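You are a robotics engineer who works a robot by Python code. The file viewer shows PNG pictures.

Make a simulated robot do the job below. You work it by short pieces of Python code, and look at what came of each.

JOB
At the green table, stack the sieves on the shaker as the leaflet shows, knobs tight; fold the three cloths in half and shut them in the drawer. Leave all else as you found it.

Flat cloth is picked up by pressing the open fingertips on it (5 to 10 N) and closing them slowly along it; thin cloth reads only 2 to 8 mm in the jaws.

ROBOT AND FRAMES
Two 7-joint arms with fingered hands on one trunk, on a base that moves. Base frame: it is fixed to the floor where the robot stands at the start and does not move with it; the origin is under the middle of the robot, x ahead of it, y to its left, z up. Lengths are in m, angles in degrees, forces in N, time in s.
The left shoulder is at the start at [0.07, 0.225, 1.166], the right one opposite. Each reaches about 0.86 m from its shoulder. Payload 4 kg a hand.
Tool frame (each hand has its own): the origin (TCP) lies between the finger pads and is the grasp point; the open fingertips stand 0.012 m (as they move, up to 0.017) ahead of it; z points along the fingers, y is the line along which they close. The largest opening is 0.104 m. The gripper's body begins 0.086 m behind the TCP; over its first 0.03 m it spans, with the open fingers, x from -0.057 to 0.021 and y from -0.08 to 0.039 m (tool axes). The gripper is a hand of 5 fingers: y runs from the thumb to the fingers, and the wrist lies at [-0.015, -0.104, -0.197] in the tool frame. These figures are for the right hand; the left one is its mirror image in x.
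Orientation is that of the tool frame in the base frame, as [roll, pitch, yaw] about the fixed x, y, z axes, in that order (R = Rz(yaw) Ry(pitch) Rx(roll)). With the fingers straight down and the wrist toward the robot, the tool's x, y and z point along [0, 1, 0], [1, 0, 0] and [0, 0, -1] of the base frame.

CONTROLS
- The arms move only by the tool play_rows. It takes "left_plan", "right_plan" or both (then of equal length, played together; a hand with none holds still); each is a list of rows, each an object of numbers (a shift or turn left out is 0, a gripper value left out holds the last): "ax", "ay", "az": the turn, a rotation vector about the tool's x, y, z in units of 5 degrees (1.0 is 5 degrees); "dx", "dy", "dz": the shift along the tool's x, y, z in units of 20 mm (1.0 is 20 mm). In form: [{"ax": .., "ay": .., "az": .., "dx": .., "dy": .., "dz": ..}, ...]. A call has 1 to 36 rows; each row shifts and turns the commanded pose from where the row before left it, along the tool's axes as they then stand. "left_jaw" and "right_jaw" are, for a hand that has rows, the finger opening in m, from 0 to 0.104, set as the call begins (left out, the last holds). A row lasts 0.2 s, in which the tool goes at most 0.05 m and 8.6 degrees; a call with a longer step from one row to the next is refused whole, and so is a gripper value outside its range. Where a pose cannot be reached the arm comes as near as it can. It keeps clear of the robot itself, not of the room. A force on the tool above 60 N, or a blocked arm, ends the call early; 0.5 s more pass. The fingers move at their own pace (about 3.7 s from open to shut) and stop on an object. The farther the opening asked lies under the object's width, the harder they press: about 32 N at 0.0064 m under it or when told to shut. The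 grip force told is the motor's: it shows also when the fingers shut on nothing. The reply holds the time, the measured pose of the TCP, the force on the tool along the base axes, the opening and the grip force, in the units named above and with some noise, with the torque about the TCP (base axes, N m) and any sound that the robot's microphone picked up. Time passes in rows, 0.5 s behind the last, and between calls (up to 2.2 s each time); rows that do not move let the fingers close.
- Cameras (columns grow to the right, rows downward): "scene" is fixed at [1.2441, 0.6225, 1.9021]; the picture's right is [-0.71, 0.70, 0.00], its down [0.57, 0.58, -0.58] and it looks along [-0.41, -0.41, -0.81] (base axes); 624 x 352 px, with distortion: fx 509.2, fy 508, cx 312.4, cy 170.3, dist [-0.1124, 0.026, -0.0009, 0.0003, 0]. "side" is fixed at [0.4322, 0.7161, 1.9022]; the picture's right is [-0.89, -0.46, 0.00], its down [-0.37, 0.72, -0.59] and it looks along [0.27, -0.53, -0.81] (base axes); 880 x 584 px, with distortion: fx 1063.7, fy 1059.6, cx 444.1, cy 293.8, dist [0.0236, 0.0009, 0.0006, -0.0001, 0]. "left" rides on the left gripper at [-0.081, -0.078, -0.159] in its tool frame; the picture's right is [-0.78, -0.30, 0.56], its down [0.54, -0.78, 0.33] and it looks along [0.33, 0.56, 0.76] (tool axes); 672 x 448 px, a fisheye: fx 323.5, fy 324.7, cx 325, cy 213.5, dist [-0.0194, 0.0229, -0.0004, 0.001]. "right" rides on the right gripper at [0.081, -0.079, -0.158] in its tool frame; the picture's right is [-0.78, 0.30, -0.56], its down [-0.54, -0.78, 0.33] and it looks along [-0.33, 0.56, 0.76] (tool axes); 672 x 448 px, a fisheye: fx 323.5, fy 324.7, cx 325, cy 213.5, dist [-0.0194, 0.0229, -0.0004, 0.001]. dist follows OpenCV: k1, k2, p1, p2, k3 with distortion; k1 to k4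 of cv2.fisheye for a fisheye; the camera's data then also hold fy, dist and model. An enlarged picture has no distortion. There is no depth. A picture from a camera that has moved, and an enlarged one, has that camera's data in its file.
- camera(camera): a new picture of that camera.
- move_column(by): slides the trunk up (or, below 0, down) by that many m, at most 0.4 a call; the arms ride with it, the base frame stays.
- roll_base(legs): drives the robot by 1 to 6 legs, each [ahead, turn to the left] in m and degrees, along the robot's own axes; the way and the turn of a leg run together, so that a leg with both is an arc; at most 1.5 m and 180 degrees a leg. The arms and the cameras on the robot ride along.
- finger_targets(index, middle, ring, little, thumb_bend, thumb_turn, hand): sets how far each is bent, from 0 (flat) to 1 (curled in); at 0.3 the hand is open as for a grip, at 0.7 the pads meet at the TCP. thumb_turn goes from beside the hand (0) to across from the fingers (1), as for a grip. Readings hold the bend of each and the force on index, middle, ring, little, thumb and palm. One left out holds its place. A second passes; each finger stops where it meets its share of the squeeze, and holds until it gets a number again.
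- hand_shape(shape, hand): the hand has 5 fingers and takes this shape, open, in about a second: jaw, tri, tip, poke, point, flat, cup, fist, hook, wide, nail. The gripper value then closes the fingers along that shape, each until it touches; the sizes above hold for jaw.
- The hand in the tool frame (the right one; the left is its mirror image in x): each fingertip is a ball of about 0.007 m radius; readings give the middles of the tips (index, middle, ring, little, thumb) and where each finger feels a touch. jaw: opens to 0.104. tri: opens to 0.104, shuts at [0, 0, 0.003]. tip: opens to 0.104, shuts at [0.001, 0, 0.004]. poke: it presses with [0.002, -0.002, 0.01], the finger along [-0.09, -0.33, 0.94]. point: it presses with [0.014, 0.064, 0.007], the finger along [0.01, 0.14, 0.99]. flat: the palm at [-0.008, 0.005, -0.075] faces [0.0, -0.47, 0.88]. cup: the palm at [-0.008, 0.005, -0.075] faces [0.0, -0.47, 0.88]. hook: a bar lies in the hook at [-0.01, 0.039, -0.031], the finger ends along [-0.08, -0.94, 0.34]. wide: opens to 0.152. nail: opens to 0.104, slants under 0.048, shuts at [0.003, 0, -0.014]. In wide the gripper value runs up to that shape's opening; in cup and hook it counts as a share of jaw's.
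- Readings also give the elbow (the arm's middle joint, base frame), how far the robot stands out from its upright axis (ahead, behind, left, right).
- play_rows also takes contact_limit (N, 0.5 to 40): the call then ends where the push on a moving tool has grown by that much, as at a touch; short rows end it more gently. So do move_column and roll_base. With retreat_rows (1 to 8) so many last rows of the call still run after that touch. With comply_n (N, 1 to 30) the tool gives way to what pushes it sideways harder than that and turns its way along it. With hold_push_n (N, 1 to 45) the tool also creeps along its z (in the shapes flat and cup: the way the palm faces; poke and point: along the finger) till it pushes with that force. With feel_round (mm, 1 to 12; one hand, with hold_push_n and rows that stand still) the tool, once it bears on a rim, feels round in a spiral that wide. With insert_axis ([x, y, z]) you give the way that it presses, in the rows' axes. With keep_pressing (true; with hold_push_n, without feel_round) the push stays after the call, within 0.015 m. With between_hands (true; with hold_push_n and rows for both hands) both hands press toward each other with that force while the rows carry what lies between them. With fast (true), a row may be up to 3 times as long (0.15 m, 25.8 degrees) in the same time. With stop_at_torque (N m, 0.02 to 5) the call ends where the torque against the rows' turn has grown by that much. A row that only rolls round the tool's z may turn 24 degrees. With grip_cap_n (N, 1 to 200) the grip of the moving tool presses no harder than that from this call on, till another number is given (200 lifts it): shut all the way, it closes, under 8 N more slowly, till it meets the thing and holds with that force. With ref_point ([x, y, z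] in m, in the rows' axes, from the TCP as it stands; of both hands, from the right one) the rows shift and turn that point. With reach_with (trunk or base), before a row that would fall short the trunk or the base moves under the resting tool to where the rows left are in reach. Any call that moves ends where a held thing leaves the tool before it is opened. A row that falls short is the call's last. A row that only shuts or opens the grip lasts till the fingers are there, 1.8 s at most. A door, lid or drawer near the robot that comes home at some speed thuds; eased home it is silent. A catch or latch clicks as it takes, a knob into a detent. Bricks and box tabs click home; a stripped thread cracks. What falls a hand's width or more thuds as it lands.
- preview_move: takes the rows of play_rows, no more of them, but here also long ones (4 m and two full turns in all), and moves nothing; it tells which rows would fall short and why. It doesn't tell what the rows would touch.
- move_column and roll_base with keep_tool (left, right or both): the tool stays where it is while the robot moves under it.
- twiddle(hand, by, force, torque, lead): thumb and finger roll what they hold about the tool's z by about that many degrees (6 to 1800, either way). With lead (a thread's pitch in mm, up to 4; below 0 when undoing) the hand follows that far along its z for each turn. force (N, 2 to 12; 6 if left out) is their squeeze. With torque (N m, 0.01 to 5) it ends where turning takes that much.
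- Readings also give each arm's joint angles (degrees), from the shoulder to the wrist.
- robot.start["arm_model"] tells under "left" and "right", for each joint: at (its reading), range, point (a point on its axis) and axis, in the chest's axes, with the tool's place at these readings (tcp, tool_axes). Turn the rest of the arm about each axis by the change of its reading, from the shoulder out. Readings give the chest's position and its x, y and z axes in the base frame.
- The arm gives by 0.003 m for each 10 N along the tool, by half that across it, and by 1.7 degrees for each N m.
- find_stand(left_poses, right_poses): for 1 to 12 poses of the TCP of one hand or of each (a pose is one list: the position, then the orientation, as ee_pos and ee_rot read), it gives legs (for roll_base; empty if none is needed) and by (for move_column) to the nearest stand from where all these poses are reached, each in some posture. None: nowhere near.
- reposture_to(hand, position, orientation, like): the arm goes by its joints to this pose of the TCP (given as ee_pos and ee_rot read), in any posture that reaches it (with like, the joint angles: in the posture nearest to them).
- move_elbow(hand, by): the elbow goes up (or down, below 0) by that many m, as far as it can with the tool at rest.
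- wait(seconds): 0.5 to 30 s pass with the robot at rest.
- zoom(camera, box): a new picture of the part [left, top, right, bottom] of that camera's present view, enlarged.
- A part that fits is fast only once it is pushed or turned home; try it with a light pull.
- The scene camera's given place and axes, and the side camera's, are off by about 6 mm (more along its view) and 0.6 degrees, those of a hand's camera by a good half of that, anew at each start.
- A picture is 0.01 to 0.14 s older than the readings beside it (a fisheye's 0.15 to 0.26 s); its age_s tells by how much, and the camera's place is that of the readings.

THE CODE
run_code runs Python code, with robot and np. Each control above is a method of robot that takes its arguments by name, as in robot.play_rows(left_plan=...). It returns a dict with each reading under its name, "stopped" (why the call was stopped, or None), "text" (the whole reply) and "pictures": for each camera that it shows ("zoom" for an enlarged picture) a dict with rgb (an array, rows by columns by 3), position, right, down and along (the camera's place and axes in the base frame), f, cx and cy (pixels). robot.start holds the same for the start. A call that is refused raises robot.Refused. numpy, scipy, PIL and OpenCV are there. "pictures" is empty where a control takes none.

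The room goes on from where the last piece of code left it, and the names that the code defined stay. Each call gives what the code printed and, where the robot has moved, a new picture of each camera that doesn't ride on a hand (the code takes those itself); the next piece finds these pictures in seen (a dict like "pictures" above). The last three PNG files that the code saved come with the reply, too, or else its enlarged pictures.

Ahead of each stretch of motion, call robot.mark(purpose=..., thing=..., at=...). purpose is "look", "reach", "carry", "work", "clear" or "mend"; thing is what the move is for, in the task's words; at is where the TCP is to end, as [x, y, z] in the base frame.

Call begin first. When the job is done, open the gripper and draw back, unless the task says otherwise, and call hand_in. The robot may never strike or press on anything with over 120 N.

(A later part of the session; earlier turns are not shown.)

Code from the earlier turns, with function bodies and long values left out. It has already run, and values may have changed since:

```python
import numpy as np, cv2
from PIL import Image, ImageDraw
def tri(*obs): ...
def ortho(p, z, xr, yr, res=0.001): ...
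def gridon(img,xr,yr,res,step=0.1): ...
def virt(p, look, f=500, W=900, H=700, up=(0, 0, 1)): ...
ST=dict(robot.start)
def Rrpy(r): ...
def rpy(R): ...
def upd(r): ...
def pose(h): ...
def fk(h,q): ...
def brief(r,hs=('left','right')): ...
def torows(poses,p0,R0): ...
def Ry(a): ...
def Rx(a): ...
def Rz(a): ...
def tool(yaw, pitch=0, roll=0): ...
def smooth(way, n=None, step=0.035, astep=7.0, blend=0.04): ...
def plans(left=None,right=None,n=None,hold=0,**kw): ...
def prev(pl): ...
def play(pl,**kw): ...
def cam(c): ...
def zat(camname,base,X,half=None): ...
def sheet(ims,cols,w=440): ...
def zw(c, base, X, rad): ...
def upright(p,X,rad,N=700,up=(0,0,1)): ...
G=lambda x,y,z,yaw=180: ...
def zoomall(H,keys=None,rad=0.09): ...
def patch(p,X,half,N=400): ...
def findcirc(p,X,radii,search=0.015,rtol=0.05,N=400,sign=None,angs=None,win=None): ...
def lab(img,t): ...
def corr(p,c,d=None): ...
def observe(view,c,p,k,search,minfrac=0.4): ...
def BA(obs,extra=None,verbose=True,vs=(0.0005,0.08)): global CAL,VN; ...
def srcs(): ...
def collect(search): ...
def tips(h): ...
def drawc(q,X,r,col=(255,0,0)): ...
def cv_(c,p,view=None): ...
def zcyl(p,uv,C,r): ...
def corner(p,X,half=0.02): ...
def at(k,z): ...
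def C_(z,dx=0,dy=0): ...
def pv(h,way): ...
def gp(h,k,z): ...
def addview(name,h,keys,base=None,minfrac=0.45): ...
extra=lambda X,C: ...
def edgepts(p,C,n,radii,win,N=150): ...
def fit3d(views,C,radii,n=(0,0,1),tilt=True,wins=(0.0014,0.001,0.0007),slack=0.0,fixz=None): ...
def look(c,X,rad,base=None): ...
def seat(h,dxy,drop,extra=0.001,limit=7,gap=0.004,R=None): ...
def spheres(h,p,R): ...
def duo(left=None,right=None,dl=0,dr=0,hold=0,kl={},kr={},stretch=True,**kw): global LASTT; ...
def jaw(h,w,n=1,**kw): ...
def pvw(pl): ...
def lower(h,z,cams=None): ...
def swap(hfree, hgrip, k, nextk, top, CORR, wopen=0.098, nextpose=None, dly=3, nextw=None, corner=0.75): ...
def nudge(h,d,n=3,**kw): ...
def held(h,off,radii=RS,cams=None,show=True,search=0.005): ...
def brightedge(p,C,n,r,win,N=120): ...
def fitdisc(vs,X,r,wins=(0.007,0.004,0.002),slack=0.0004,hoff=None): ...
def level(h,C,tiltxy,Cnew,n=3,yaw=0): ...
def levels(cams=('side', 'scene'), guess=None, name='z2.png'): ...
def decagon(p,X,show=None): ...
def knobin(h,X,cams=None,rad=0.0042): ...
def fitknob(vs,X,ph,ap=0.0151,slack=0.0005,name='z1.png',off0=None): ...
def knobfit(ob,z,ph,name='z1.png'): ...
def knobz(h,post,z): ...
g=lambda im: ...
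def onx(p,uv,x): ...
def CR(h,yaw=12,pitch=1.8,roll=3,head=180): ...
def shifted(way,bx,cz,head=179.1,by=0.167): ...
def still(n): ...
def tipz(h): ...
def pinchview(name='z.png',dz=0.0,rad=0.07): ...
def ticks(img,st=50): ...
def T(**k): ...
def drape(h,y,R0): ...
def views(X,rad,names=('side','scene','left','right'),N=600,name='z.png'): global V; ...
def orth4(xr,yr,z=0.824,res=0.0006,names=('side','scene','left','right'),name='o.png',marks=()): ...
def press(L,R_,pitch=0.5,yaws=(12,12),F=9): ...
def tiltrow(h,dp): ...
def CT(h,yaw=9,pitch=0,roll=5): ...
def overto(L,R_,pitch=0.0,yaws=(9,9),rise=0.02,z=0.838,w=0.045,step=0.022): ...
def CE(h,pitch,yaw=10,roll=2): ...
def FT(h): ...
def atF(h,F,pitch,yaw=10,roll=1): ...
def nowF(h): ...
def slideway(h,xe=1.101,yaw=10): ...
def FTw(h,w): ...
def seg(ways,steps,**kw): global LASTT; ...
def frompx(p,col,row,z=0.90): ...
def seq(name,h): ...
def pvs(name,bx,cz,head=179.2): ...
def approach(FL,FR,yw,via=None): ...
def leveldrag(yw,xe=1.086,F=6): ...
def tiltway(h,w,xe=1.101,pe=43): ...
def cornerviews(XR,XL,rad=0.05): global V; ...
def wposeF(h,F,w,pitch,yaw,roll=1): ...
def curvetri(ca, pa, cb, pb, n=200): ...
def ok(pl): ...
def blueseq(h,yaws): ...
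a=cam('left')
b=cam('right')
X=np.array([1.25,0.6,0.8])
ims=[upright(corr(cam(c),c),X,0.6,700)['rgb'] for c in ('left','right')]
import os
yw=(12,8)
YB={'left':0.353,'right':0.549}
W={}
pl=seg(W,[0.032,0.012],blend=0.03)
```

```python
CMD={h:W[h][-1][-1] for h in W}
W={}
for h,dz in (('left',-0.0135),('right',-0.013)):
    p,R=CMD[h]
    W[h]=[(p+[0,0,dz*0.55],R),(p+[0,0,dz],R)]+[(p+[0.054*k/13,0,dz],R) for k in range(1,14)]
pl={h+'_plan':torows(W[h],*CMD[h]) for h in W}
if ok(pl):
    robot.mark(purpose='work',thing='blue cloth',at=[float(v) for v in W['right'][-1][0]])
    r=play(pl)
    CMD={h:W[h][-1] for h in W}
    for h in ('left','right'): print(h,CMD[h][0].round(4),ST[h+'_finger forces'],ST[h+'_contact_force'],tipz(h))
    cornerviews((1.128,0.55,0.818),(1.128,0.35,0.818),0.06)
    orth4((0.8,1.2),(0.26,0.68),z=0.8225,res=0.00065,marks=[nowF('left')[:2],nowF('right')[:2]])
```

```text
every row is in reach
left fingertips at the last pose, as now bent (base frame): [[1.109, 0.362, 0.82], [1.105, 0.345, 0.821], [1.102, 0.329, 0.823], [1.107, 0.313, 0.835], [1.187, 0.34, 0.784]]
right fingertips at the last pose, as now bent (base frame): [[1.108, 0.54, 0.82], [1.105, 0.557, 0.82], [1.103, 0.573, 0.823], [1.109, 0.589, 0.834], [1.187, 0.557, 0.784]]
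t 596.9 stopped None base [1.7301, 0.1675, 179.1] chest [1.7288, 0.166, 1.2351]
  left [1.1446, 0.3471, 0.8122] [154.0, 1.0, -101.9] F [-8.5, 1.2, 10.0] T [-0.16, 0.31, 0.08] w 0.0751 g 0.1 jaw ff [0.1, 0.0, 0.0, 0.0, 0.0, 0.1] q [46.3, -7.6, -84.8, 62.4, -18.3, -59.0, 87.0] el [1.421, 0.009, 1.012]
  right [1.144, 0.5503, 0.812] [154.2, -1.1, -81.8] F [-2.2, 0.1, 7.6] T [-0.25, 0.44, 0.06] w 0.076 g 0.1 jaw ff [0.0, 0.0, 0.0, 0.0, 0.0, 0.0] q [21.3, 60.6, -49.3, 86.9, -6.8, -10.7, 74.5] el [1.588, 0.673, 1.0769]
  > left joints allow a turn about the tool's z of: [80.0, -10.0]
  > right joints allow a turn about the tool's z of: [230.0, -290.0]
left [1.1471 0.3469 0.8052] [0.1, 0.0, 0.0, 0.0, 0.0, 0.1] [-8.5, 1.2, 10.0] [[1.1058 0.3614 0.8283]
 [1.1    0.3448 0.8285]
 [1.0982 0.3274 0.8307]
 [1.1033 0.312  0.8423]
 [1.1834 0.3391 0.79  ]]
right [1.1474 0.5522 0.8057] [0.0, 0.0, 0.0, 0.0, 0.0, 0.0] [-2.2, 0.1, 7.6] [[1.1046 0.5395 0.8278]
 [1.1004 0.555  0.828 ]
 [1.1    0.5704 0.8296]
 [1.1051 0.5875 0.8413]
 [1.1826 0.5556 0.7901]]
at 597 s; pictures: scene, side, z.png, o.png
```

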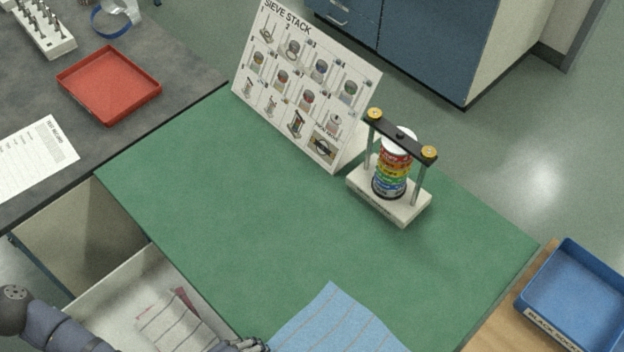

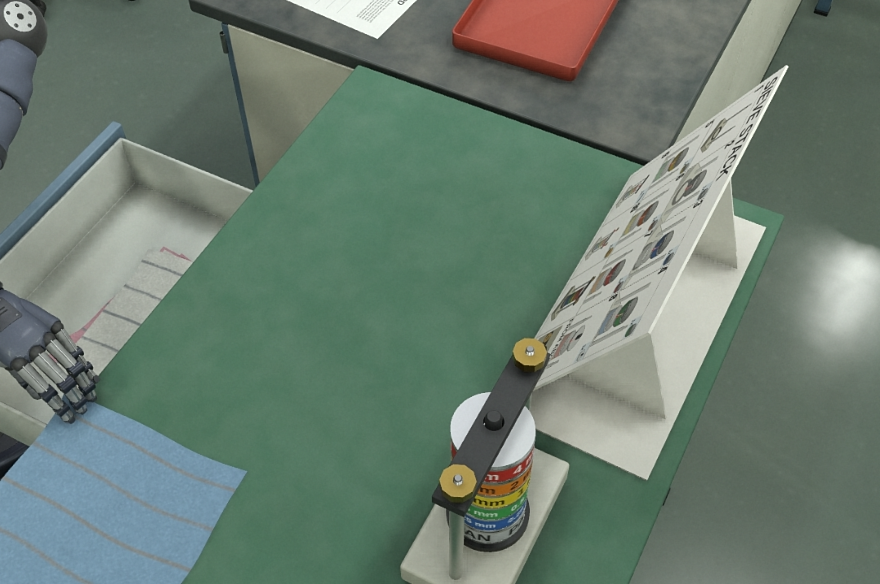

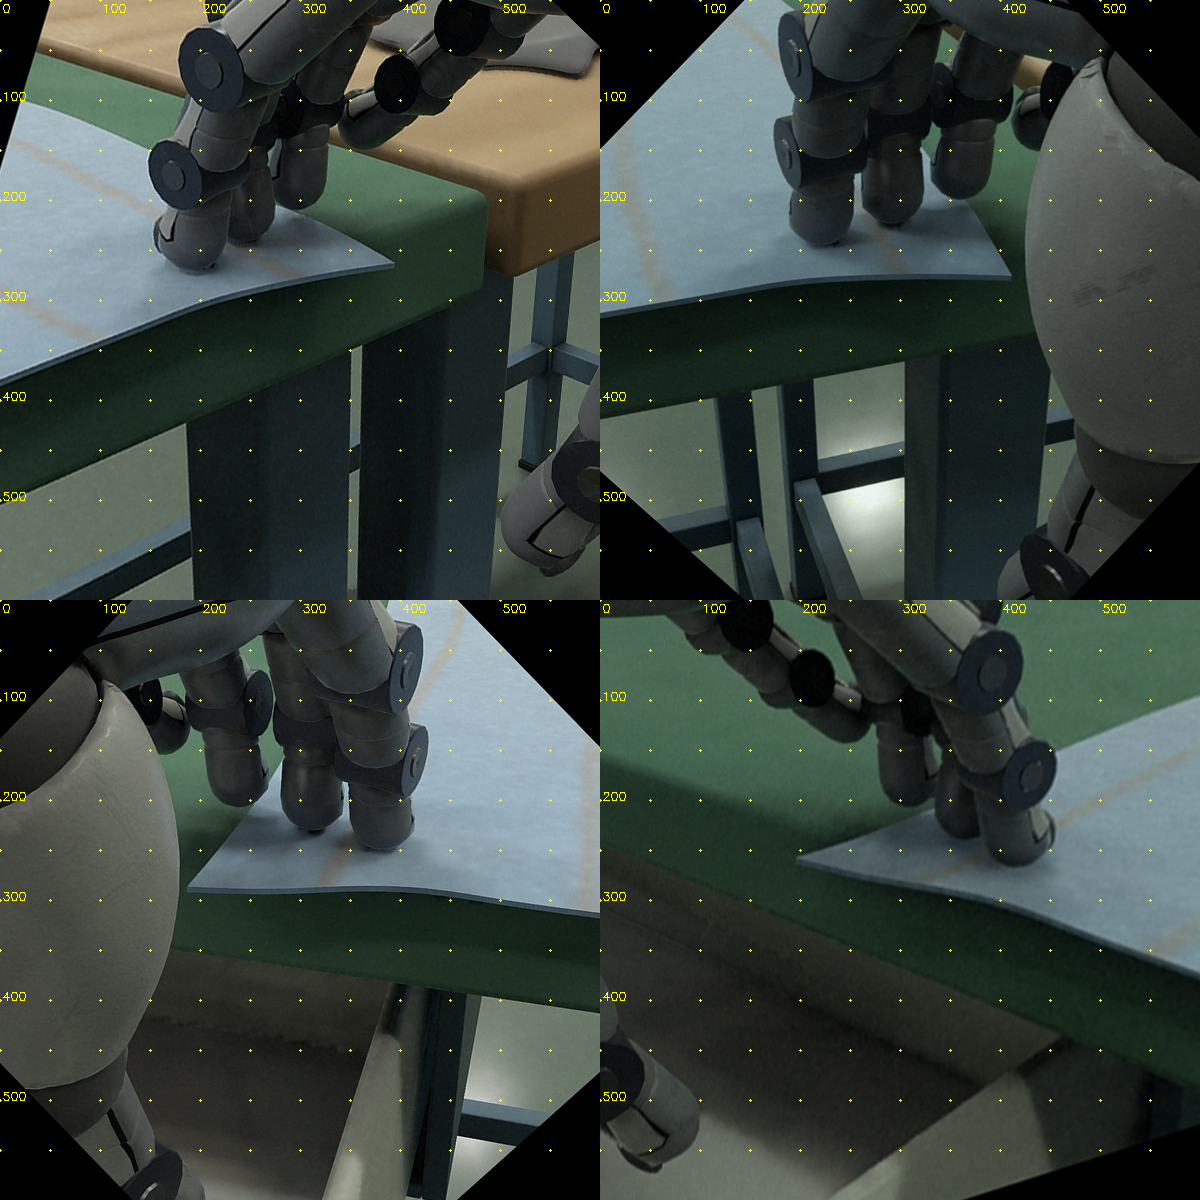

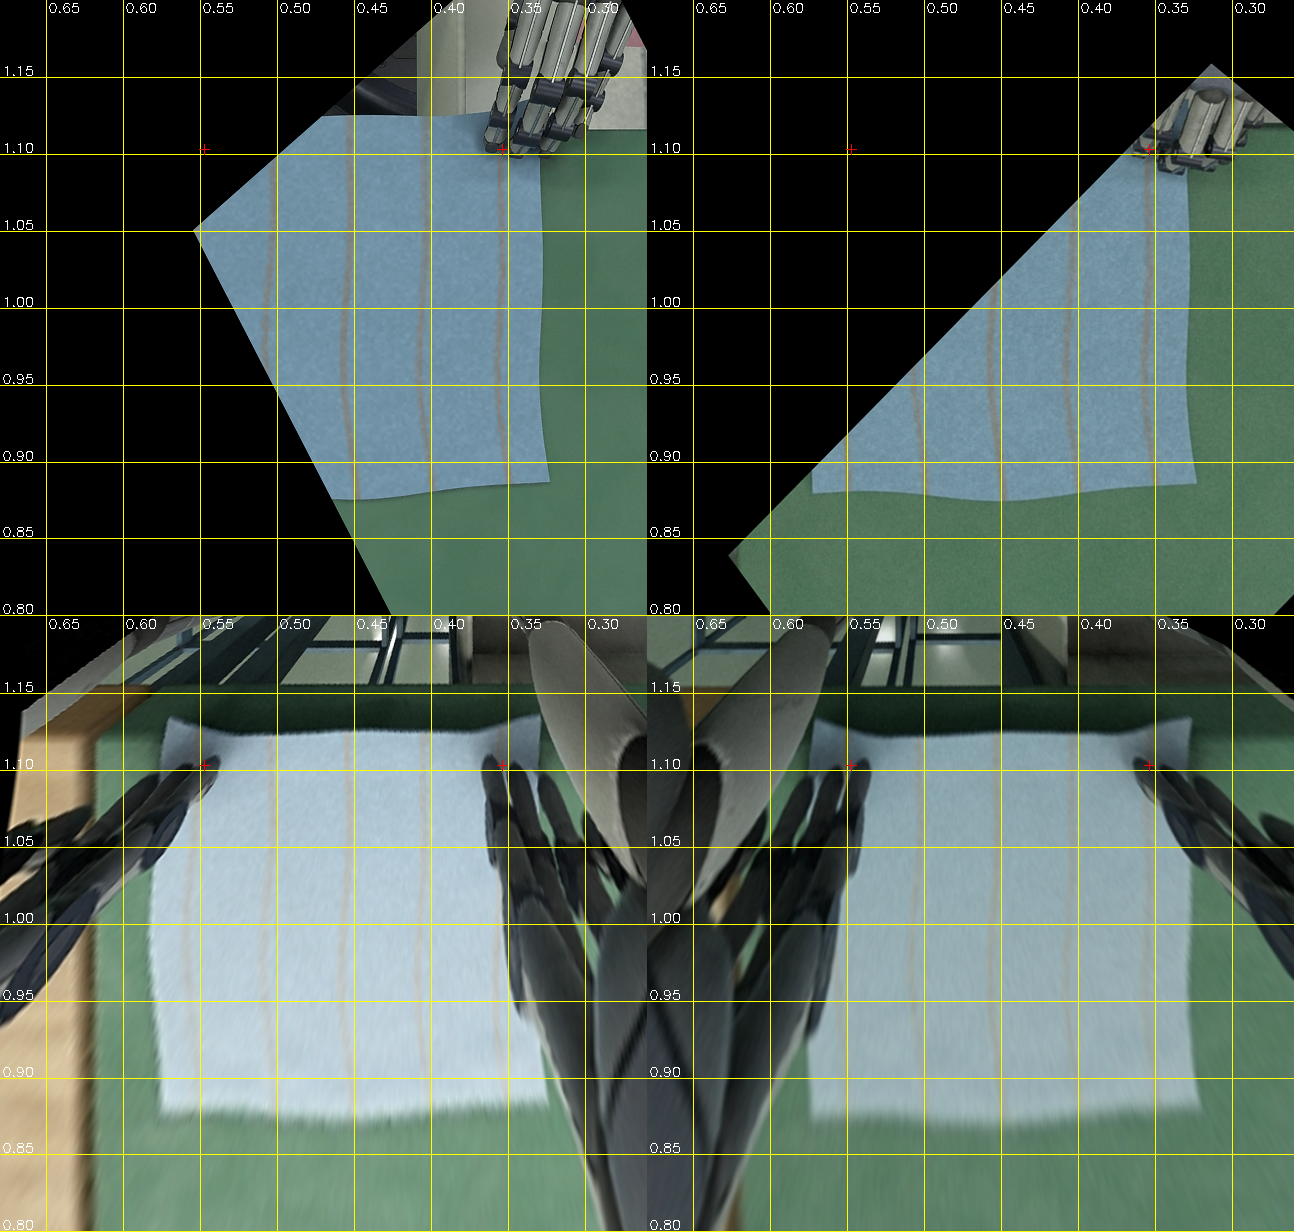

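```python
W={}
for h,dz,dx in (('left',0.0,0.008),('right',-0.0008,0.009)):
    p,R=CMD[h]
    W[h]=[(p+[dx*k/3,0,dz],R) for k in range(1,4)]
pl={h+'_plan':torows(W[h],*CMD[h]) for h in W}
robot.mark(purpose='work',thing='blue cloth',at=[float(v) for v in W['right'][-1][0]])
r=play(pl)
CMD={h:W[h][-1] for h in W}
for h in ('left','right'): print(h,CMD[h][0].round(4),ST[h+'_finger forces'],ST[h+'_contact_force'],tipz(h))
cornerviews((1.128,0.55,0.818),(1.128,0.35,0.818),0.06)
orth4((1.0,1.2),(0.26,0.68),z=0.8225,res=0.00065,marks=[nowF('left')[:2],nowF('right')[:2]])
```

```text
t 598.1 stopped None base [1.7301, 0.1675, 179.1] chest [1.7289, 0.1658, 1.2357]
  left [1.153, 0.3475, 0.8125] [153.9, 1.0, -102.0] F [-7.2, -0.1, 11.2] T [-0.08, 0.12, -0.05] w 0.0751 g 0.0 jaw ff [0.0, 0.0, 0.0, 0.0, 0.0, 0.0] q [46.4, -7.1, -86.3, 64.1, -18.0, -60.5, 87.8] el [1.42, 0.006, 1.012]
  right [1.1528, 0.5505, 0.8115] [154.1, -1.0, -81.7] F [-4.6, -0.2, 7.3] T [-0.29, 0.49, 0.0] w 0.0755 g 0.0 jaw ff [0.0, 0.0, 0.0, 0.0, 0.0, 0.0] q [18.3, 60.9, -46.6, 88.3, -8.3, -10.8, 75.0] el [1.597, 0.675, 1.076]
  > left joints allow a turn about the tool's z of: [110.0, -10.0]
  > right joints allow a turn about the tool's z of: [240.0, -290.0]
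left [1.1551 0.3469 0.8052] [0.0, 0.0, 0.0, 0.0, 0.0, 0.0] [-7.2, -0.1, 11.2] [[1.1142 0.3619 0.8286]
 [1.1098 0.345  0.8287]
 [1.1066 0.3279 0.831 ]
 [1.1125 0.3119 0.8422]
 [1.1917 0.3395 0.7902]]
right [1.1564 0.5522 0.8049] [0.0, 0.0, 0.0, 0.0, 0.0, 0.0] [-4.6, -0.2, 7.3] [[1.1118 0.5397 0.8278]
 [1.108  0.5554 0.8274]
 [1.1088 0.5705 0.8292]
 [1.1139 0.5876 0.8409]
 [1.1913 0.5559 0.7895]]
at 598 s; pictures: scene, side, z.png, o.png
```

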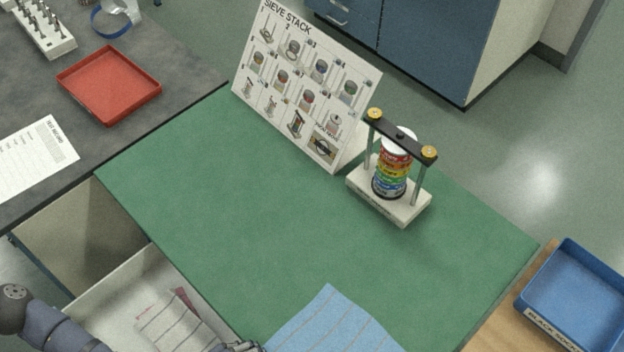

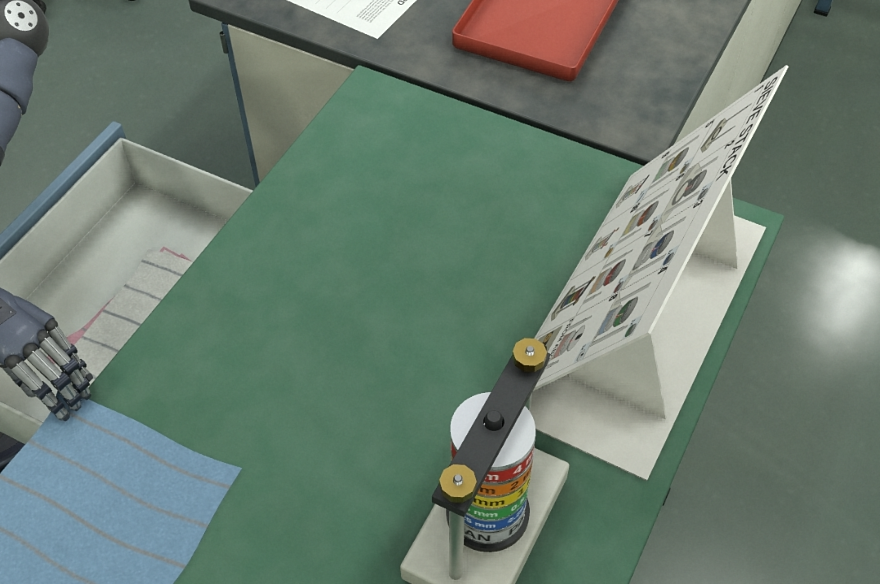

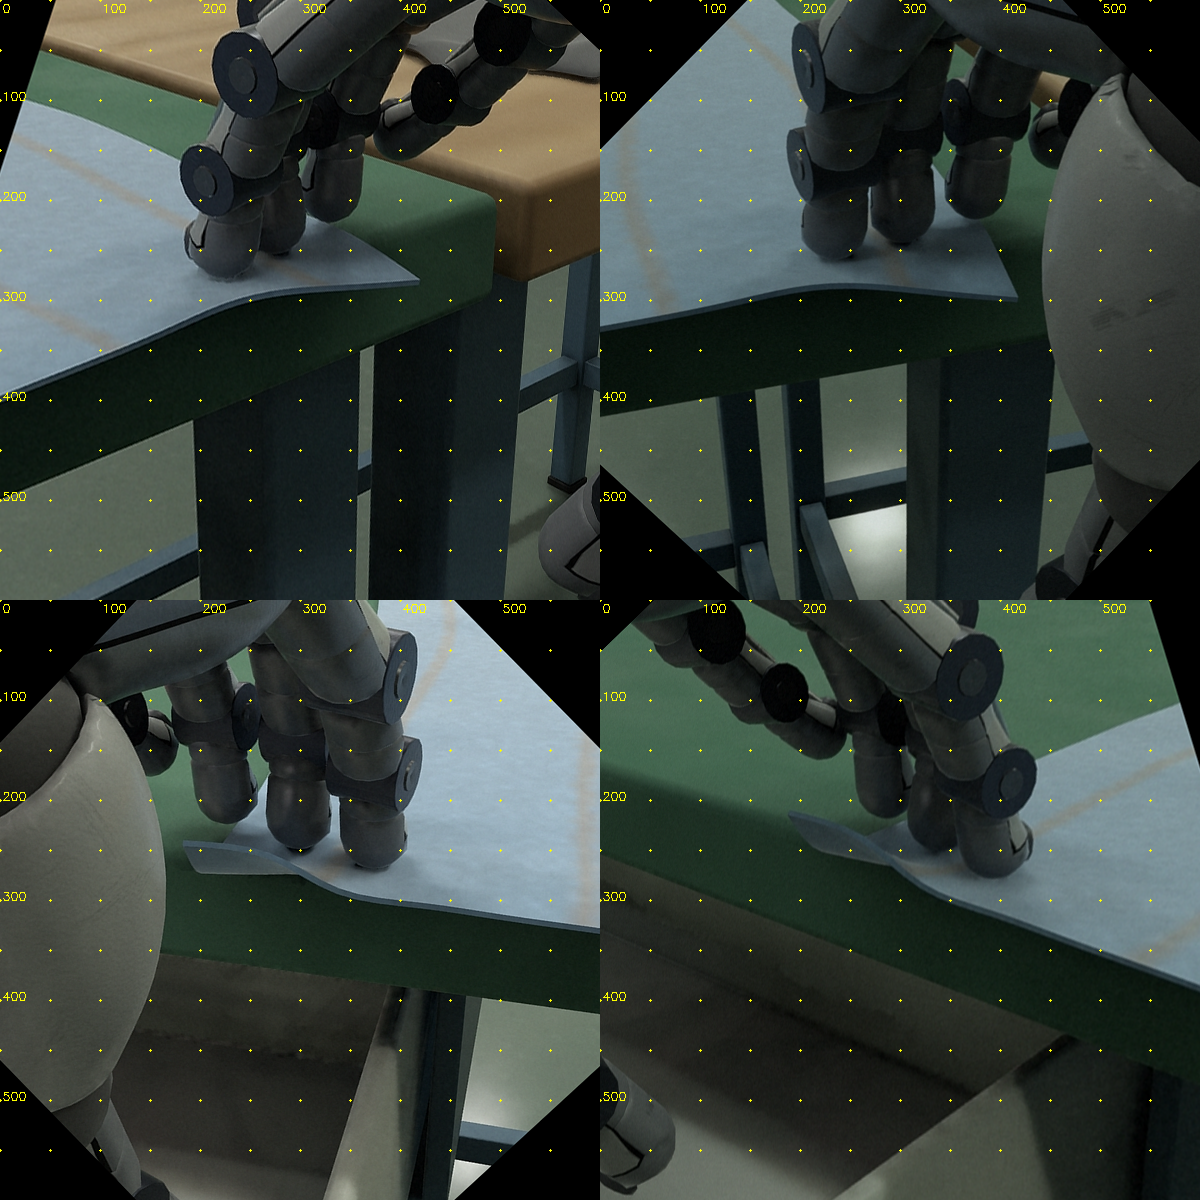

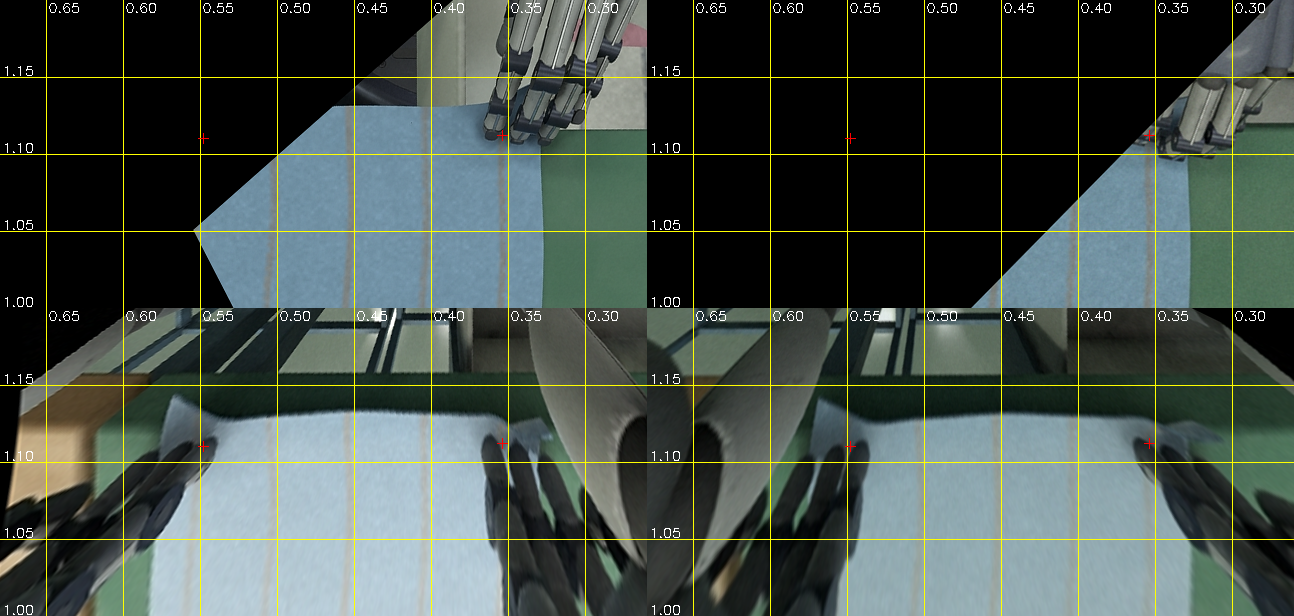

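```python
print('Rc',T(leftR=(418,283),rightR=(417,299)),'Rs',T(leftR=(326,286),rightR=(307,290)),'idx',T(leftR=(228,247),rightR=(235,228)),tipz('right')[0])
print('Lc',T(leftL=(183,243),rightL=(190,216)),'Ls',T(leftL=(312,279),rightL=(305,272)),'idx',T(leftL=(373,238),rightL=(393,245)),tipz('left')[0])
```

```text
Rc (array([1.141, 0.57 , 0.821]), array([0.0008, 0.0008])) Rs (array([1.137, 0.549, 0.825]), array([0.0004, 0.0004])) idx (array([1.118, 0.54 , 0.83 ]), array([0.0008, 0.0008])) [1.1118 0.5397 0.8278]
Lc (array([1.138, 0.33 , 0.834]), array([0.0003, 0.0003])) Ls (array([1.13 , 0.353, 0.825]), array([0.0006, 0.0006])) idx (array([1.114, 0.362, 0.828]), array([0.001, 0.001])) [1.1142 0.3619 0.8286]
at 598 s; pictures: none, as the robot has not moved
```

```python
def atTH(h,TH,w,pitch,yaw,y,roll=1):
    R=CE(h,pitch,yaw,roll); p=np.array([TH[0],0,TH[1]])-R@np.array([0,-(w/2+0.0078),0.003]); p[1]=y; return (p,R)
YB={'left':0.3485,'right':0.5505}
W={h:[(CMD[h][0]+[-0.002,0,0.009],CMD[h][1]),(CMD[h][0]+[-0.003,0,0.016],CMD[h][1])] for h in CMD}
pl1={h+'_plan':torows(W[h],*CMD[h]) for h in W}
C1={h:W[h][-1] for h in W}
W={}
for h,yaw_ in zip(('left','right'),yw):
    way=[]
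    for op,pt,tx in ((0.070,27,1.184),(0.064,29.5,1.175),(0.059,32,1.166),(0.053,34.5,1.157),(0.047,37,1.149),(0.042,39,1.141),(0.036,41,1.135),(0.031,43,1.130)):
        way.append(atTH(h,(tx,0.8375-(op+0.015)*np.sin(np.radians(pt))),op,pt,yaw_,YB[h]))
    for th in ((1.1275,0.810),(1.127,0.816),(1.1265,0.822),(1.1235,0.8275)): way.append(atTH(h,th,0.028,43,yaw_,YB[h]))
    W[h]=way
pl2={h+'_plan':torows(W[h],*C1[h]) for h in W}
if ok({k:pl1[k]+pl2[k] for k in pl1}):
    robot.mark(purpose='reach',thing='blue cloth',at=[float(v) for v in W['right'][-1][0]])
    play(pl1); r=play(pl2,left_jaw=0.028,right_jaw=0.028)
    CMD={h:W[h][-1] for h in W}
    for h in ('left','right'): print(h,CMD[h][0].round(4),ST[h+'_finger forces'],ST[h+'_contact_force'],tipz(h))
    cornerviews((1.12,0.548,0.835),(1.12,0.35,0.835),0.05)
```

```text
every row is in reach
left fingertips at the last pose, as now bent (base frame): [[1.078, 0.362, 0.872], [1.074, 0.346, 0.872], [1.073, 0.329, 0.874], [1.08, 0.313, 0.883], [1.142, 0.343, 0.812]]
right fingertips at the last pose, as now bent (base frame): [[1.075, 0.541, 0.872], [1.072, 0.556, 0.872], [1.073, 0.573, 0.873], [1.082, 0.589, 0.882], [1.141, 0.554, 0.811]]
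t 599.0 stopped None base [1.7303, 0.1675, 179.1] chest [1.7284, 0.1672, 1.2355]
  left [1.1539, 0.3482, 0.8214] [155.2, 1.0, -102.0] F [-0.5, -0.5, -0.2] T [-0.01, 0.0, -0.08] w 0.0694 g 0.0 jaw ff [0.0, 0.0, 0.0, 0.1, 0.0, 0.0] q [47.0, -6.6, -85.2, 66.3, -15.6, -61.8, 85.4] el [1.417, 0.003, 1.015]
  right [1.1543, 0.5518, 0.8204] [155.2, -1.3, -81.9] F [1.9, -0.2, -1.1] T [-0.17, 0.22, -0.29] w 0.0727 g 0.0 jaw ff [0.0, 0.0, 0.0, 0.0, 0.0, 0.0] q [21.4, 63.3, -50.3, 90.2, -4.7, -12.4, 74.4] el [1.594, 0.682, 1.089]
  > left joints allow a turn about the tool's z of: [80.0, -20.0]
  > right joints allow a turn about the tool's z of: [240.0, -290.0]
t 601.9 stopped None base [1.7301, 0.1675, 179.1] chest [1.7278, 0.1672, 1.2349]
  left [1.1114, 0.35, 0.845] [137.4, 1.0, -102.4] F [-0.9, -0.6, -1.0] T [-0.01, 0.06, -0.22] w 0.0271 g 0.1 jaw ff [0.0, 0.0, 0.0, 0.1, 0.0, 0.0] q [47.4, -8.2, -89.6, 57.7, -37.6, -58.3, 103.2] el [1.418, 0.013, 1.016]
  right [1.1097, 0.5498, 0.8433] [137.3, -1.2, -82.0] F [1.4, 0.0, -1.1] T [-0.15, 0.2, 0.03] w 0.0268 g 0.1 jaw ff [0.1, 0.1, 0.0, 0.0, 0.0, 0.0] q [6.3, 42.5, -16.7, 81.6, -24.7, 2.5, 68.9] el [1.617, 0.612, 0.991]
  > left joints allow a turn about the tool's z of: [130.0, -10.0]
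  > right joints allow a turn about the tool's z of: [290.0, -270.0]
left [1.1098 0.3485 0.8446] [0.0, 0.0, 0.0, 0.1, 0.0, 0.0] [-0.9, -0.6, -1.0] [[1.0951 0.3593 0.8559]
 [1.0911 0.3439 0.8559]
 [1.0896 0.3256 0.8583]
 [1.0934 0.3107 0.8695]
 [1.1258 0.3471 0.8279]]
right [1.1097 0.5505 0.8446] [0.1, 0.1, 0.0, 0.0, 0.0, 0.0] [1.4, 0.0, -1.1] [[1.0919 0.5425 0.8549]
 [1.0903 0.5579 0.8538]
 [1.0901 0.5743 0.856 ]
 [1.0948 0.5915 0.8668]
 [1.1234 0.5516 0.827 ]]
at 602 s; pictures: scene, side, z.png
```

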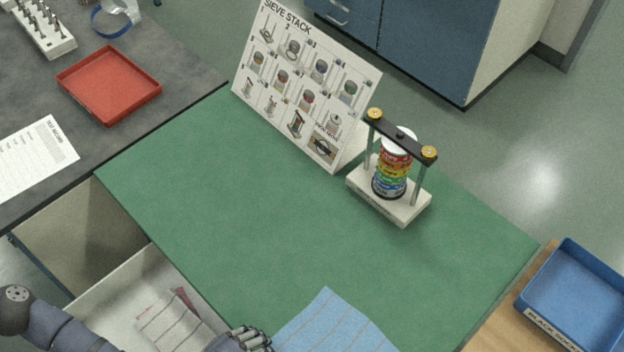

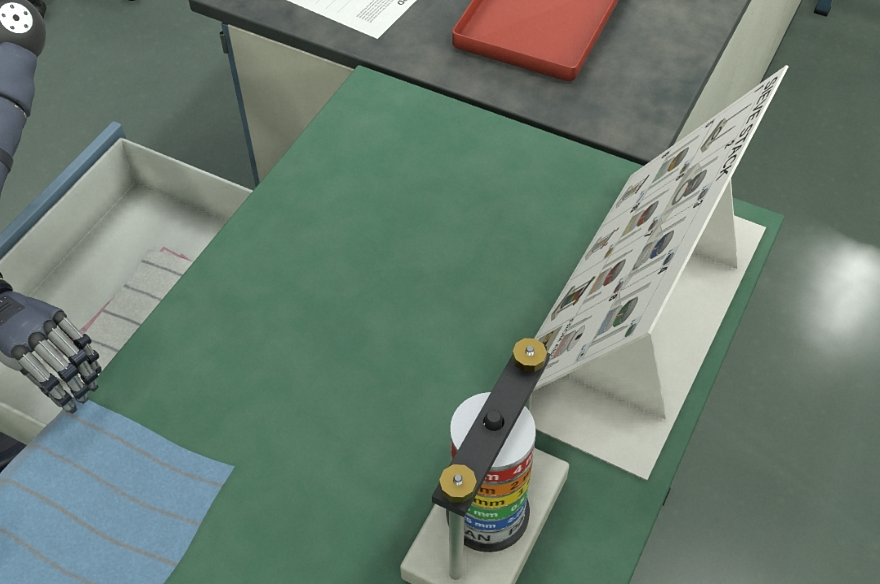

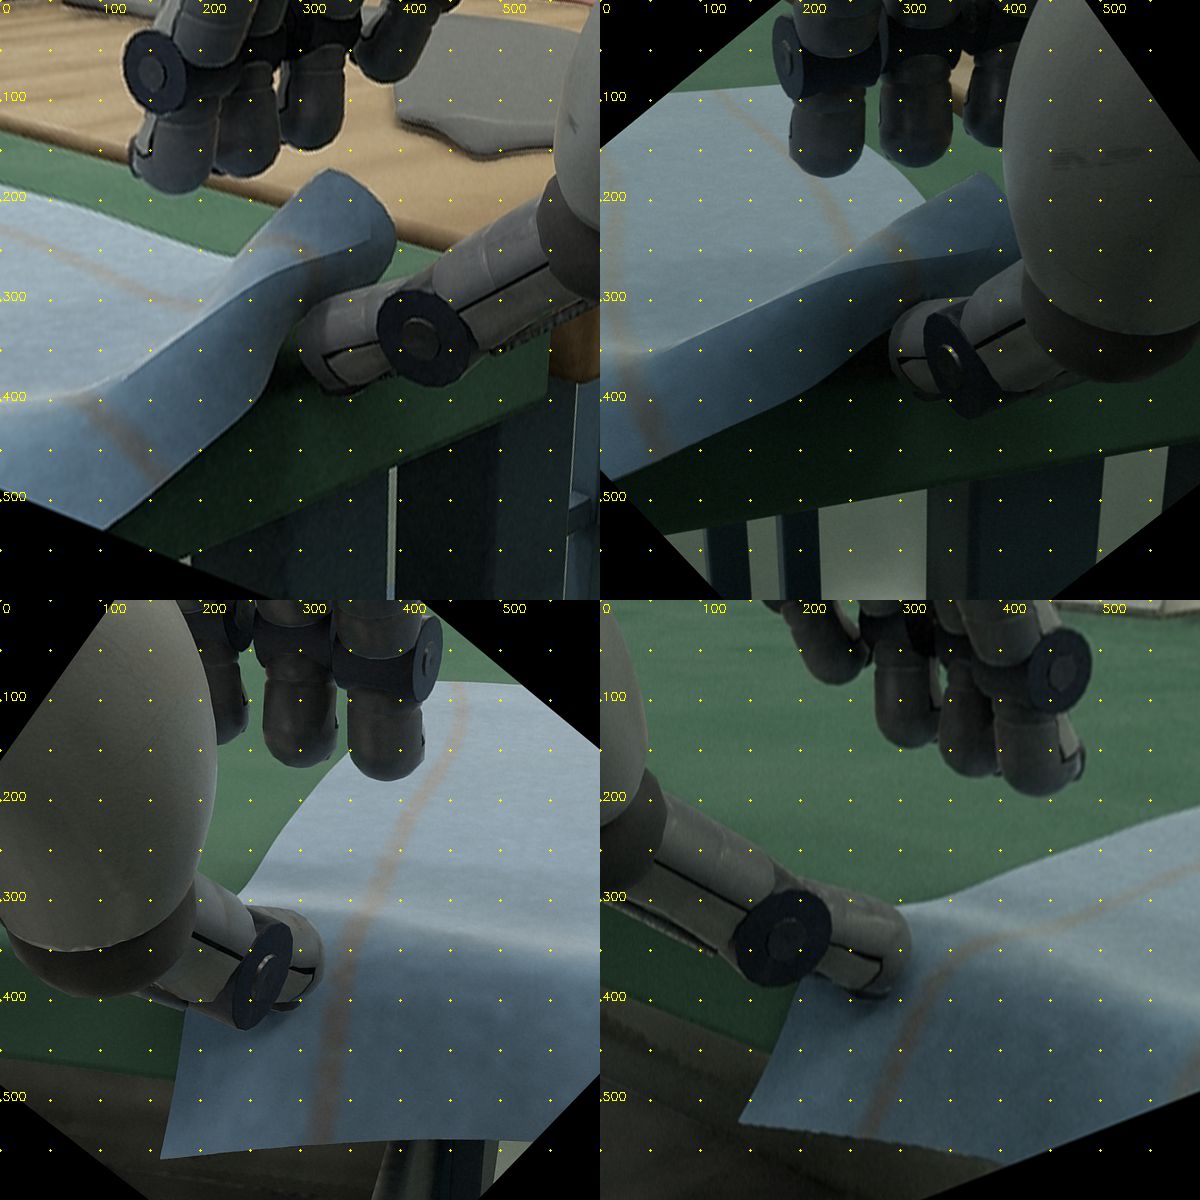

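```python
print('Lc',T(leftL=(161,558),rightL=(139,521)),'Ls',T(leftL=(320,543),rightL=(270,536)),'L bend',T(leftL=(358,330),rightL=(385,345)))
print('R s2',T(leftR=(163,480),rightR=(60,453)),'Rtop',T(leftR=(328,170),rightR=(378,173)),'Rs',T(leftR=(308,250),rightR=(300,258)))
cornerviews((1.12,0.53,0.82),(1.12,0.37,0.815),0.08)
orth4((0.84,1.2),(0.26,0.68),z=0.8225,res=0.00065)
```

```text
Lc (array([1.141, 0.331, 0.795]), array([0.0005, 0.0005])) Ls (array([1.136, 0.357, 0.799]), array([0.0006, 0.0006])) L bend (array([1.107, 0.358, 0.825]), array([0.0005, 0.0005]))
R s2 (array([1.136, 0.506, 0.822]), array([0.0004, 0.0004])) Rtop (array([1.108, 0.566, 0.852]), array([0.0001, 0.0001])) Rs (array([1.123, 0.547, 0.844]), array([0.0004, 0.0004]))
at 602 s; pictures: z.png, o.png
```

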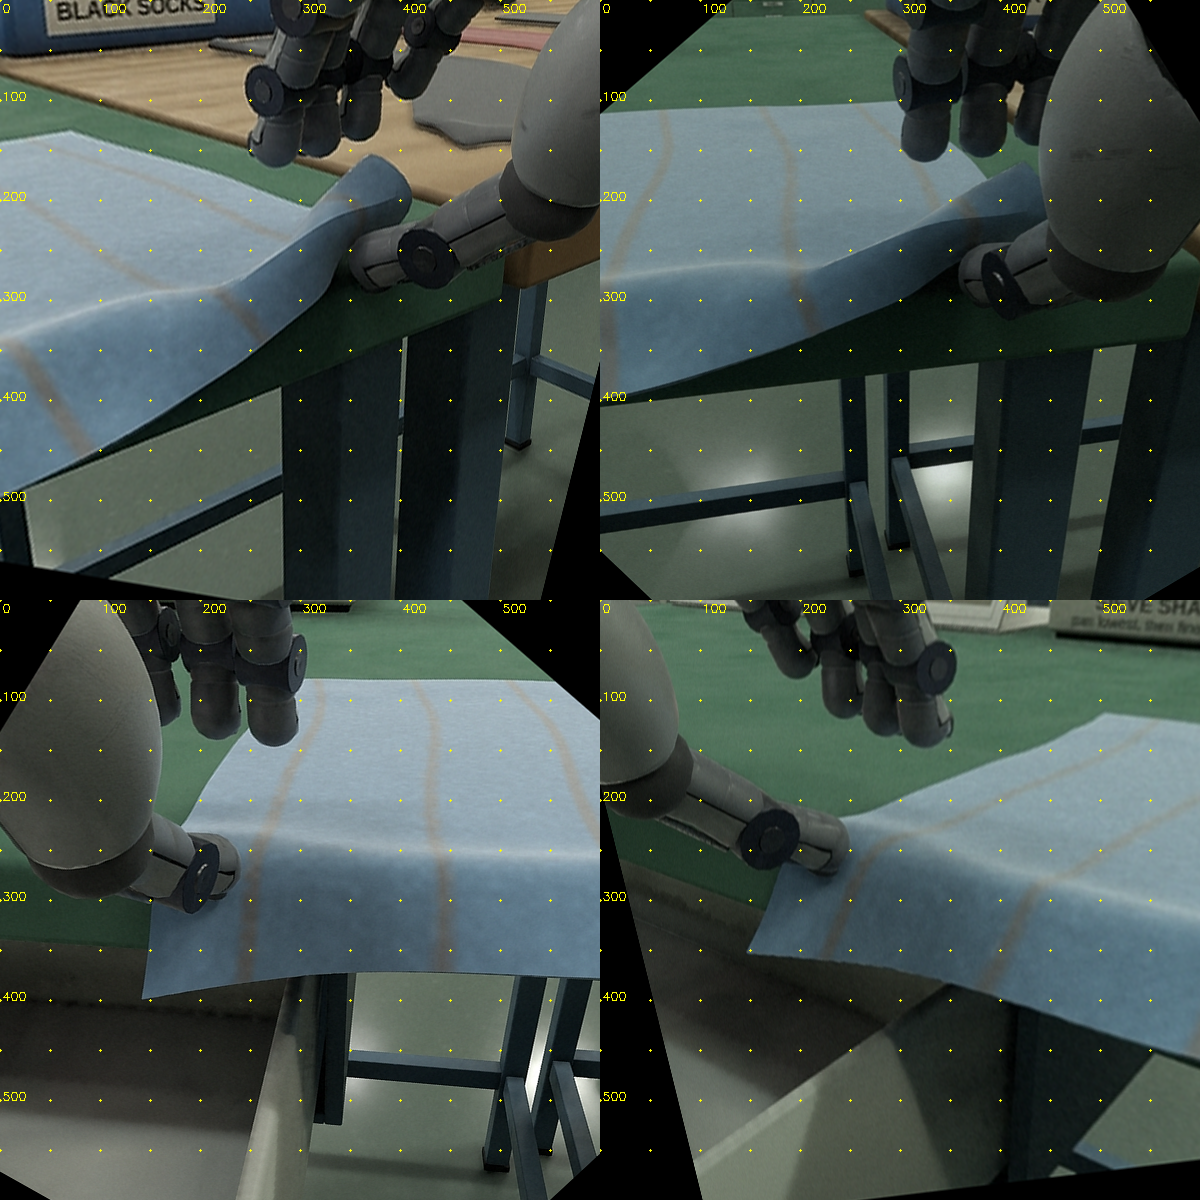

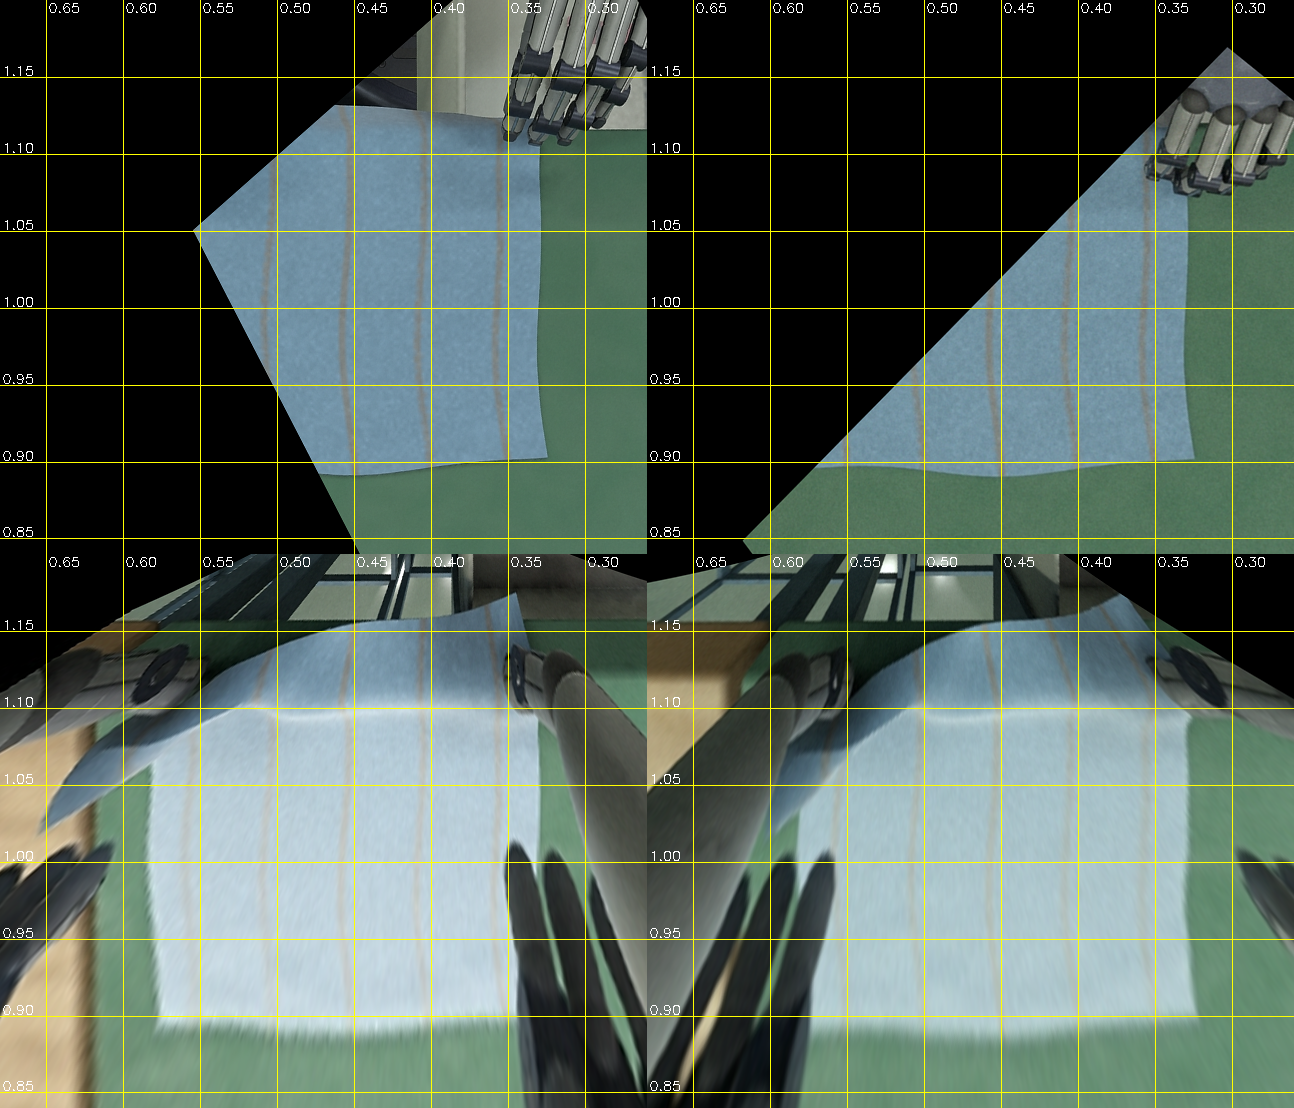

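```python
W={}
for h,yaw_ in zip(('left','right'),yw):
    W[h]=[atTH(h,th,op,44,yaw_,YB[h]) for op,th in ((0.033,(1.135,0.827)),(0.039,(1.146,0.822)),(0.044,(1.154,0.812)),(0.05,(1.158,0.801)),(0.056,(1.158,0.791)),(0.06,(1.155,0.785)))]
pl={h+'_plan':torows(W[h],*CMD[h]) for h in W}
if ok(pl):
    robot.mark(purpose='mend',thing='blue cloth',at=[float(v) for v in W['right'][-1][0]])
    r=play(pl,left_jaw=0.06,right_jaw=0.06)
    CMD={h:W[h][-1] for h in W}
    for h in ('left','right'): print(h,CMD[h][0].round(4),ST[h+'_finger forces'],ST[h+'_contact_force'],tipz(h))
    cornerviews((1.128,0.548,0.808),(1.128,0.35,0.808),0.055)
```

```text
every row is in reach
left fingertips at the last pose, as now bent (base frame): [[1.116, 0.359, 0.825], [1.112, 0.342, 0.825], [1.111, 0.325, 0.828], [1.115, 0.31, 0.838], [1.145, 0.347, 0.796]]
right fingertips at the last pose, as now bent (base frame): [[1.113, 0.542, 0.824], [1.111, 0.559, 0.824], [1.111, 0.575, 0.826], [1.116, 0.592, 0.837], [1.144, 0.551, 0.795]]
t 603.9 stopped None base [1.7301, 0.1675, 179.1] chest [1.7282, 0.167, 1.2353]
  left [1.1321, 0.3496, 0.814] [136.3, 1.1, -102.2] F [-0.5, -2.3, -0.7] T [0.06, 0.08, -0.36] w 0.0597 g 0.0 jaw ff [0.0, 0.0, 0.0, 0.1, 0.0, 0.0] q [43.5, -9.3, -91.4, 54.4, -43.7, -58.9, 108.5] el [1.435, 0.018, 1.001]
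  right [1.1306, 0.5492, 0.8122] [136.1, -1.0, -81.9] F [0.3, 1.2, 0.6] T [-0.26, -0.11, 0.3] w 0.0598 g 0.1 jaw ff [0.1, 0.1, 0.0, 0.0, 0.0, 0.1] q [1.3, 35.4, -8.6, 78.9, -31.2, 9.1, 66.9] el [1.637, 0.582, 0.965]
  > left joints allow a turn about the tool's z of: [130.0, -10.0]
  > right joints allow a turn about the tool's z of: [120.0, -260.0]
left [1.1303 0.3485 0.8134] [0.0, 0.0, 0.0, 0.1, 0.0, 0.0] [-0.5, -2.3, -0.7] [[1.1043 0.361  0.8368]
 [1.101  0.3448 0.8367]
 [1.1001 0.3274 0.8391]
 [1.1036 0.3123 0.8493]
 [1.1567 0.3449 0.7861]]
right [1.1301 0.5505 0.8134] [0.1, 0.1, 0.0, 0.0, 0.0, 0.1] [0.3, 1.2, 0.6] [[1.1018 0.5394 0.8348]
 [1.0999 0.5562 0.8343]
 [1.0998 0.572  0.8382]
 [1.1049 0.5897 0.8471]
 [1.1557 0.5527 0.7833]]
at 604 s; pictures: scene, side, z.png
```

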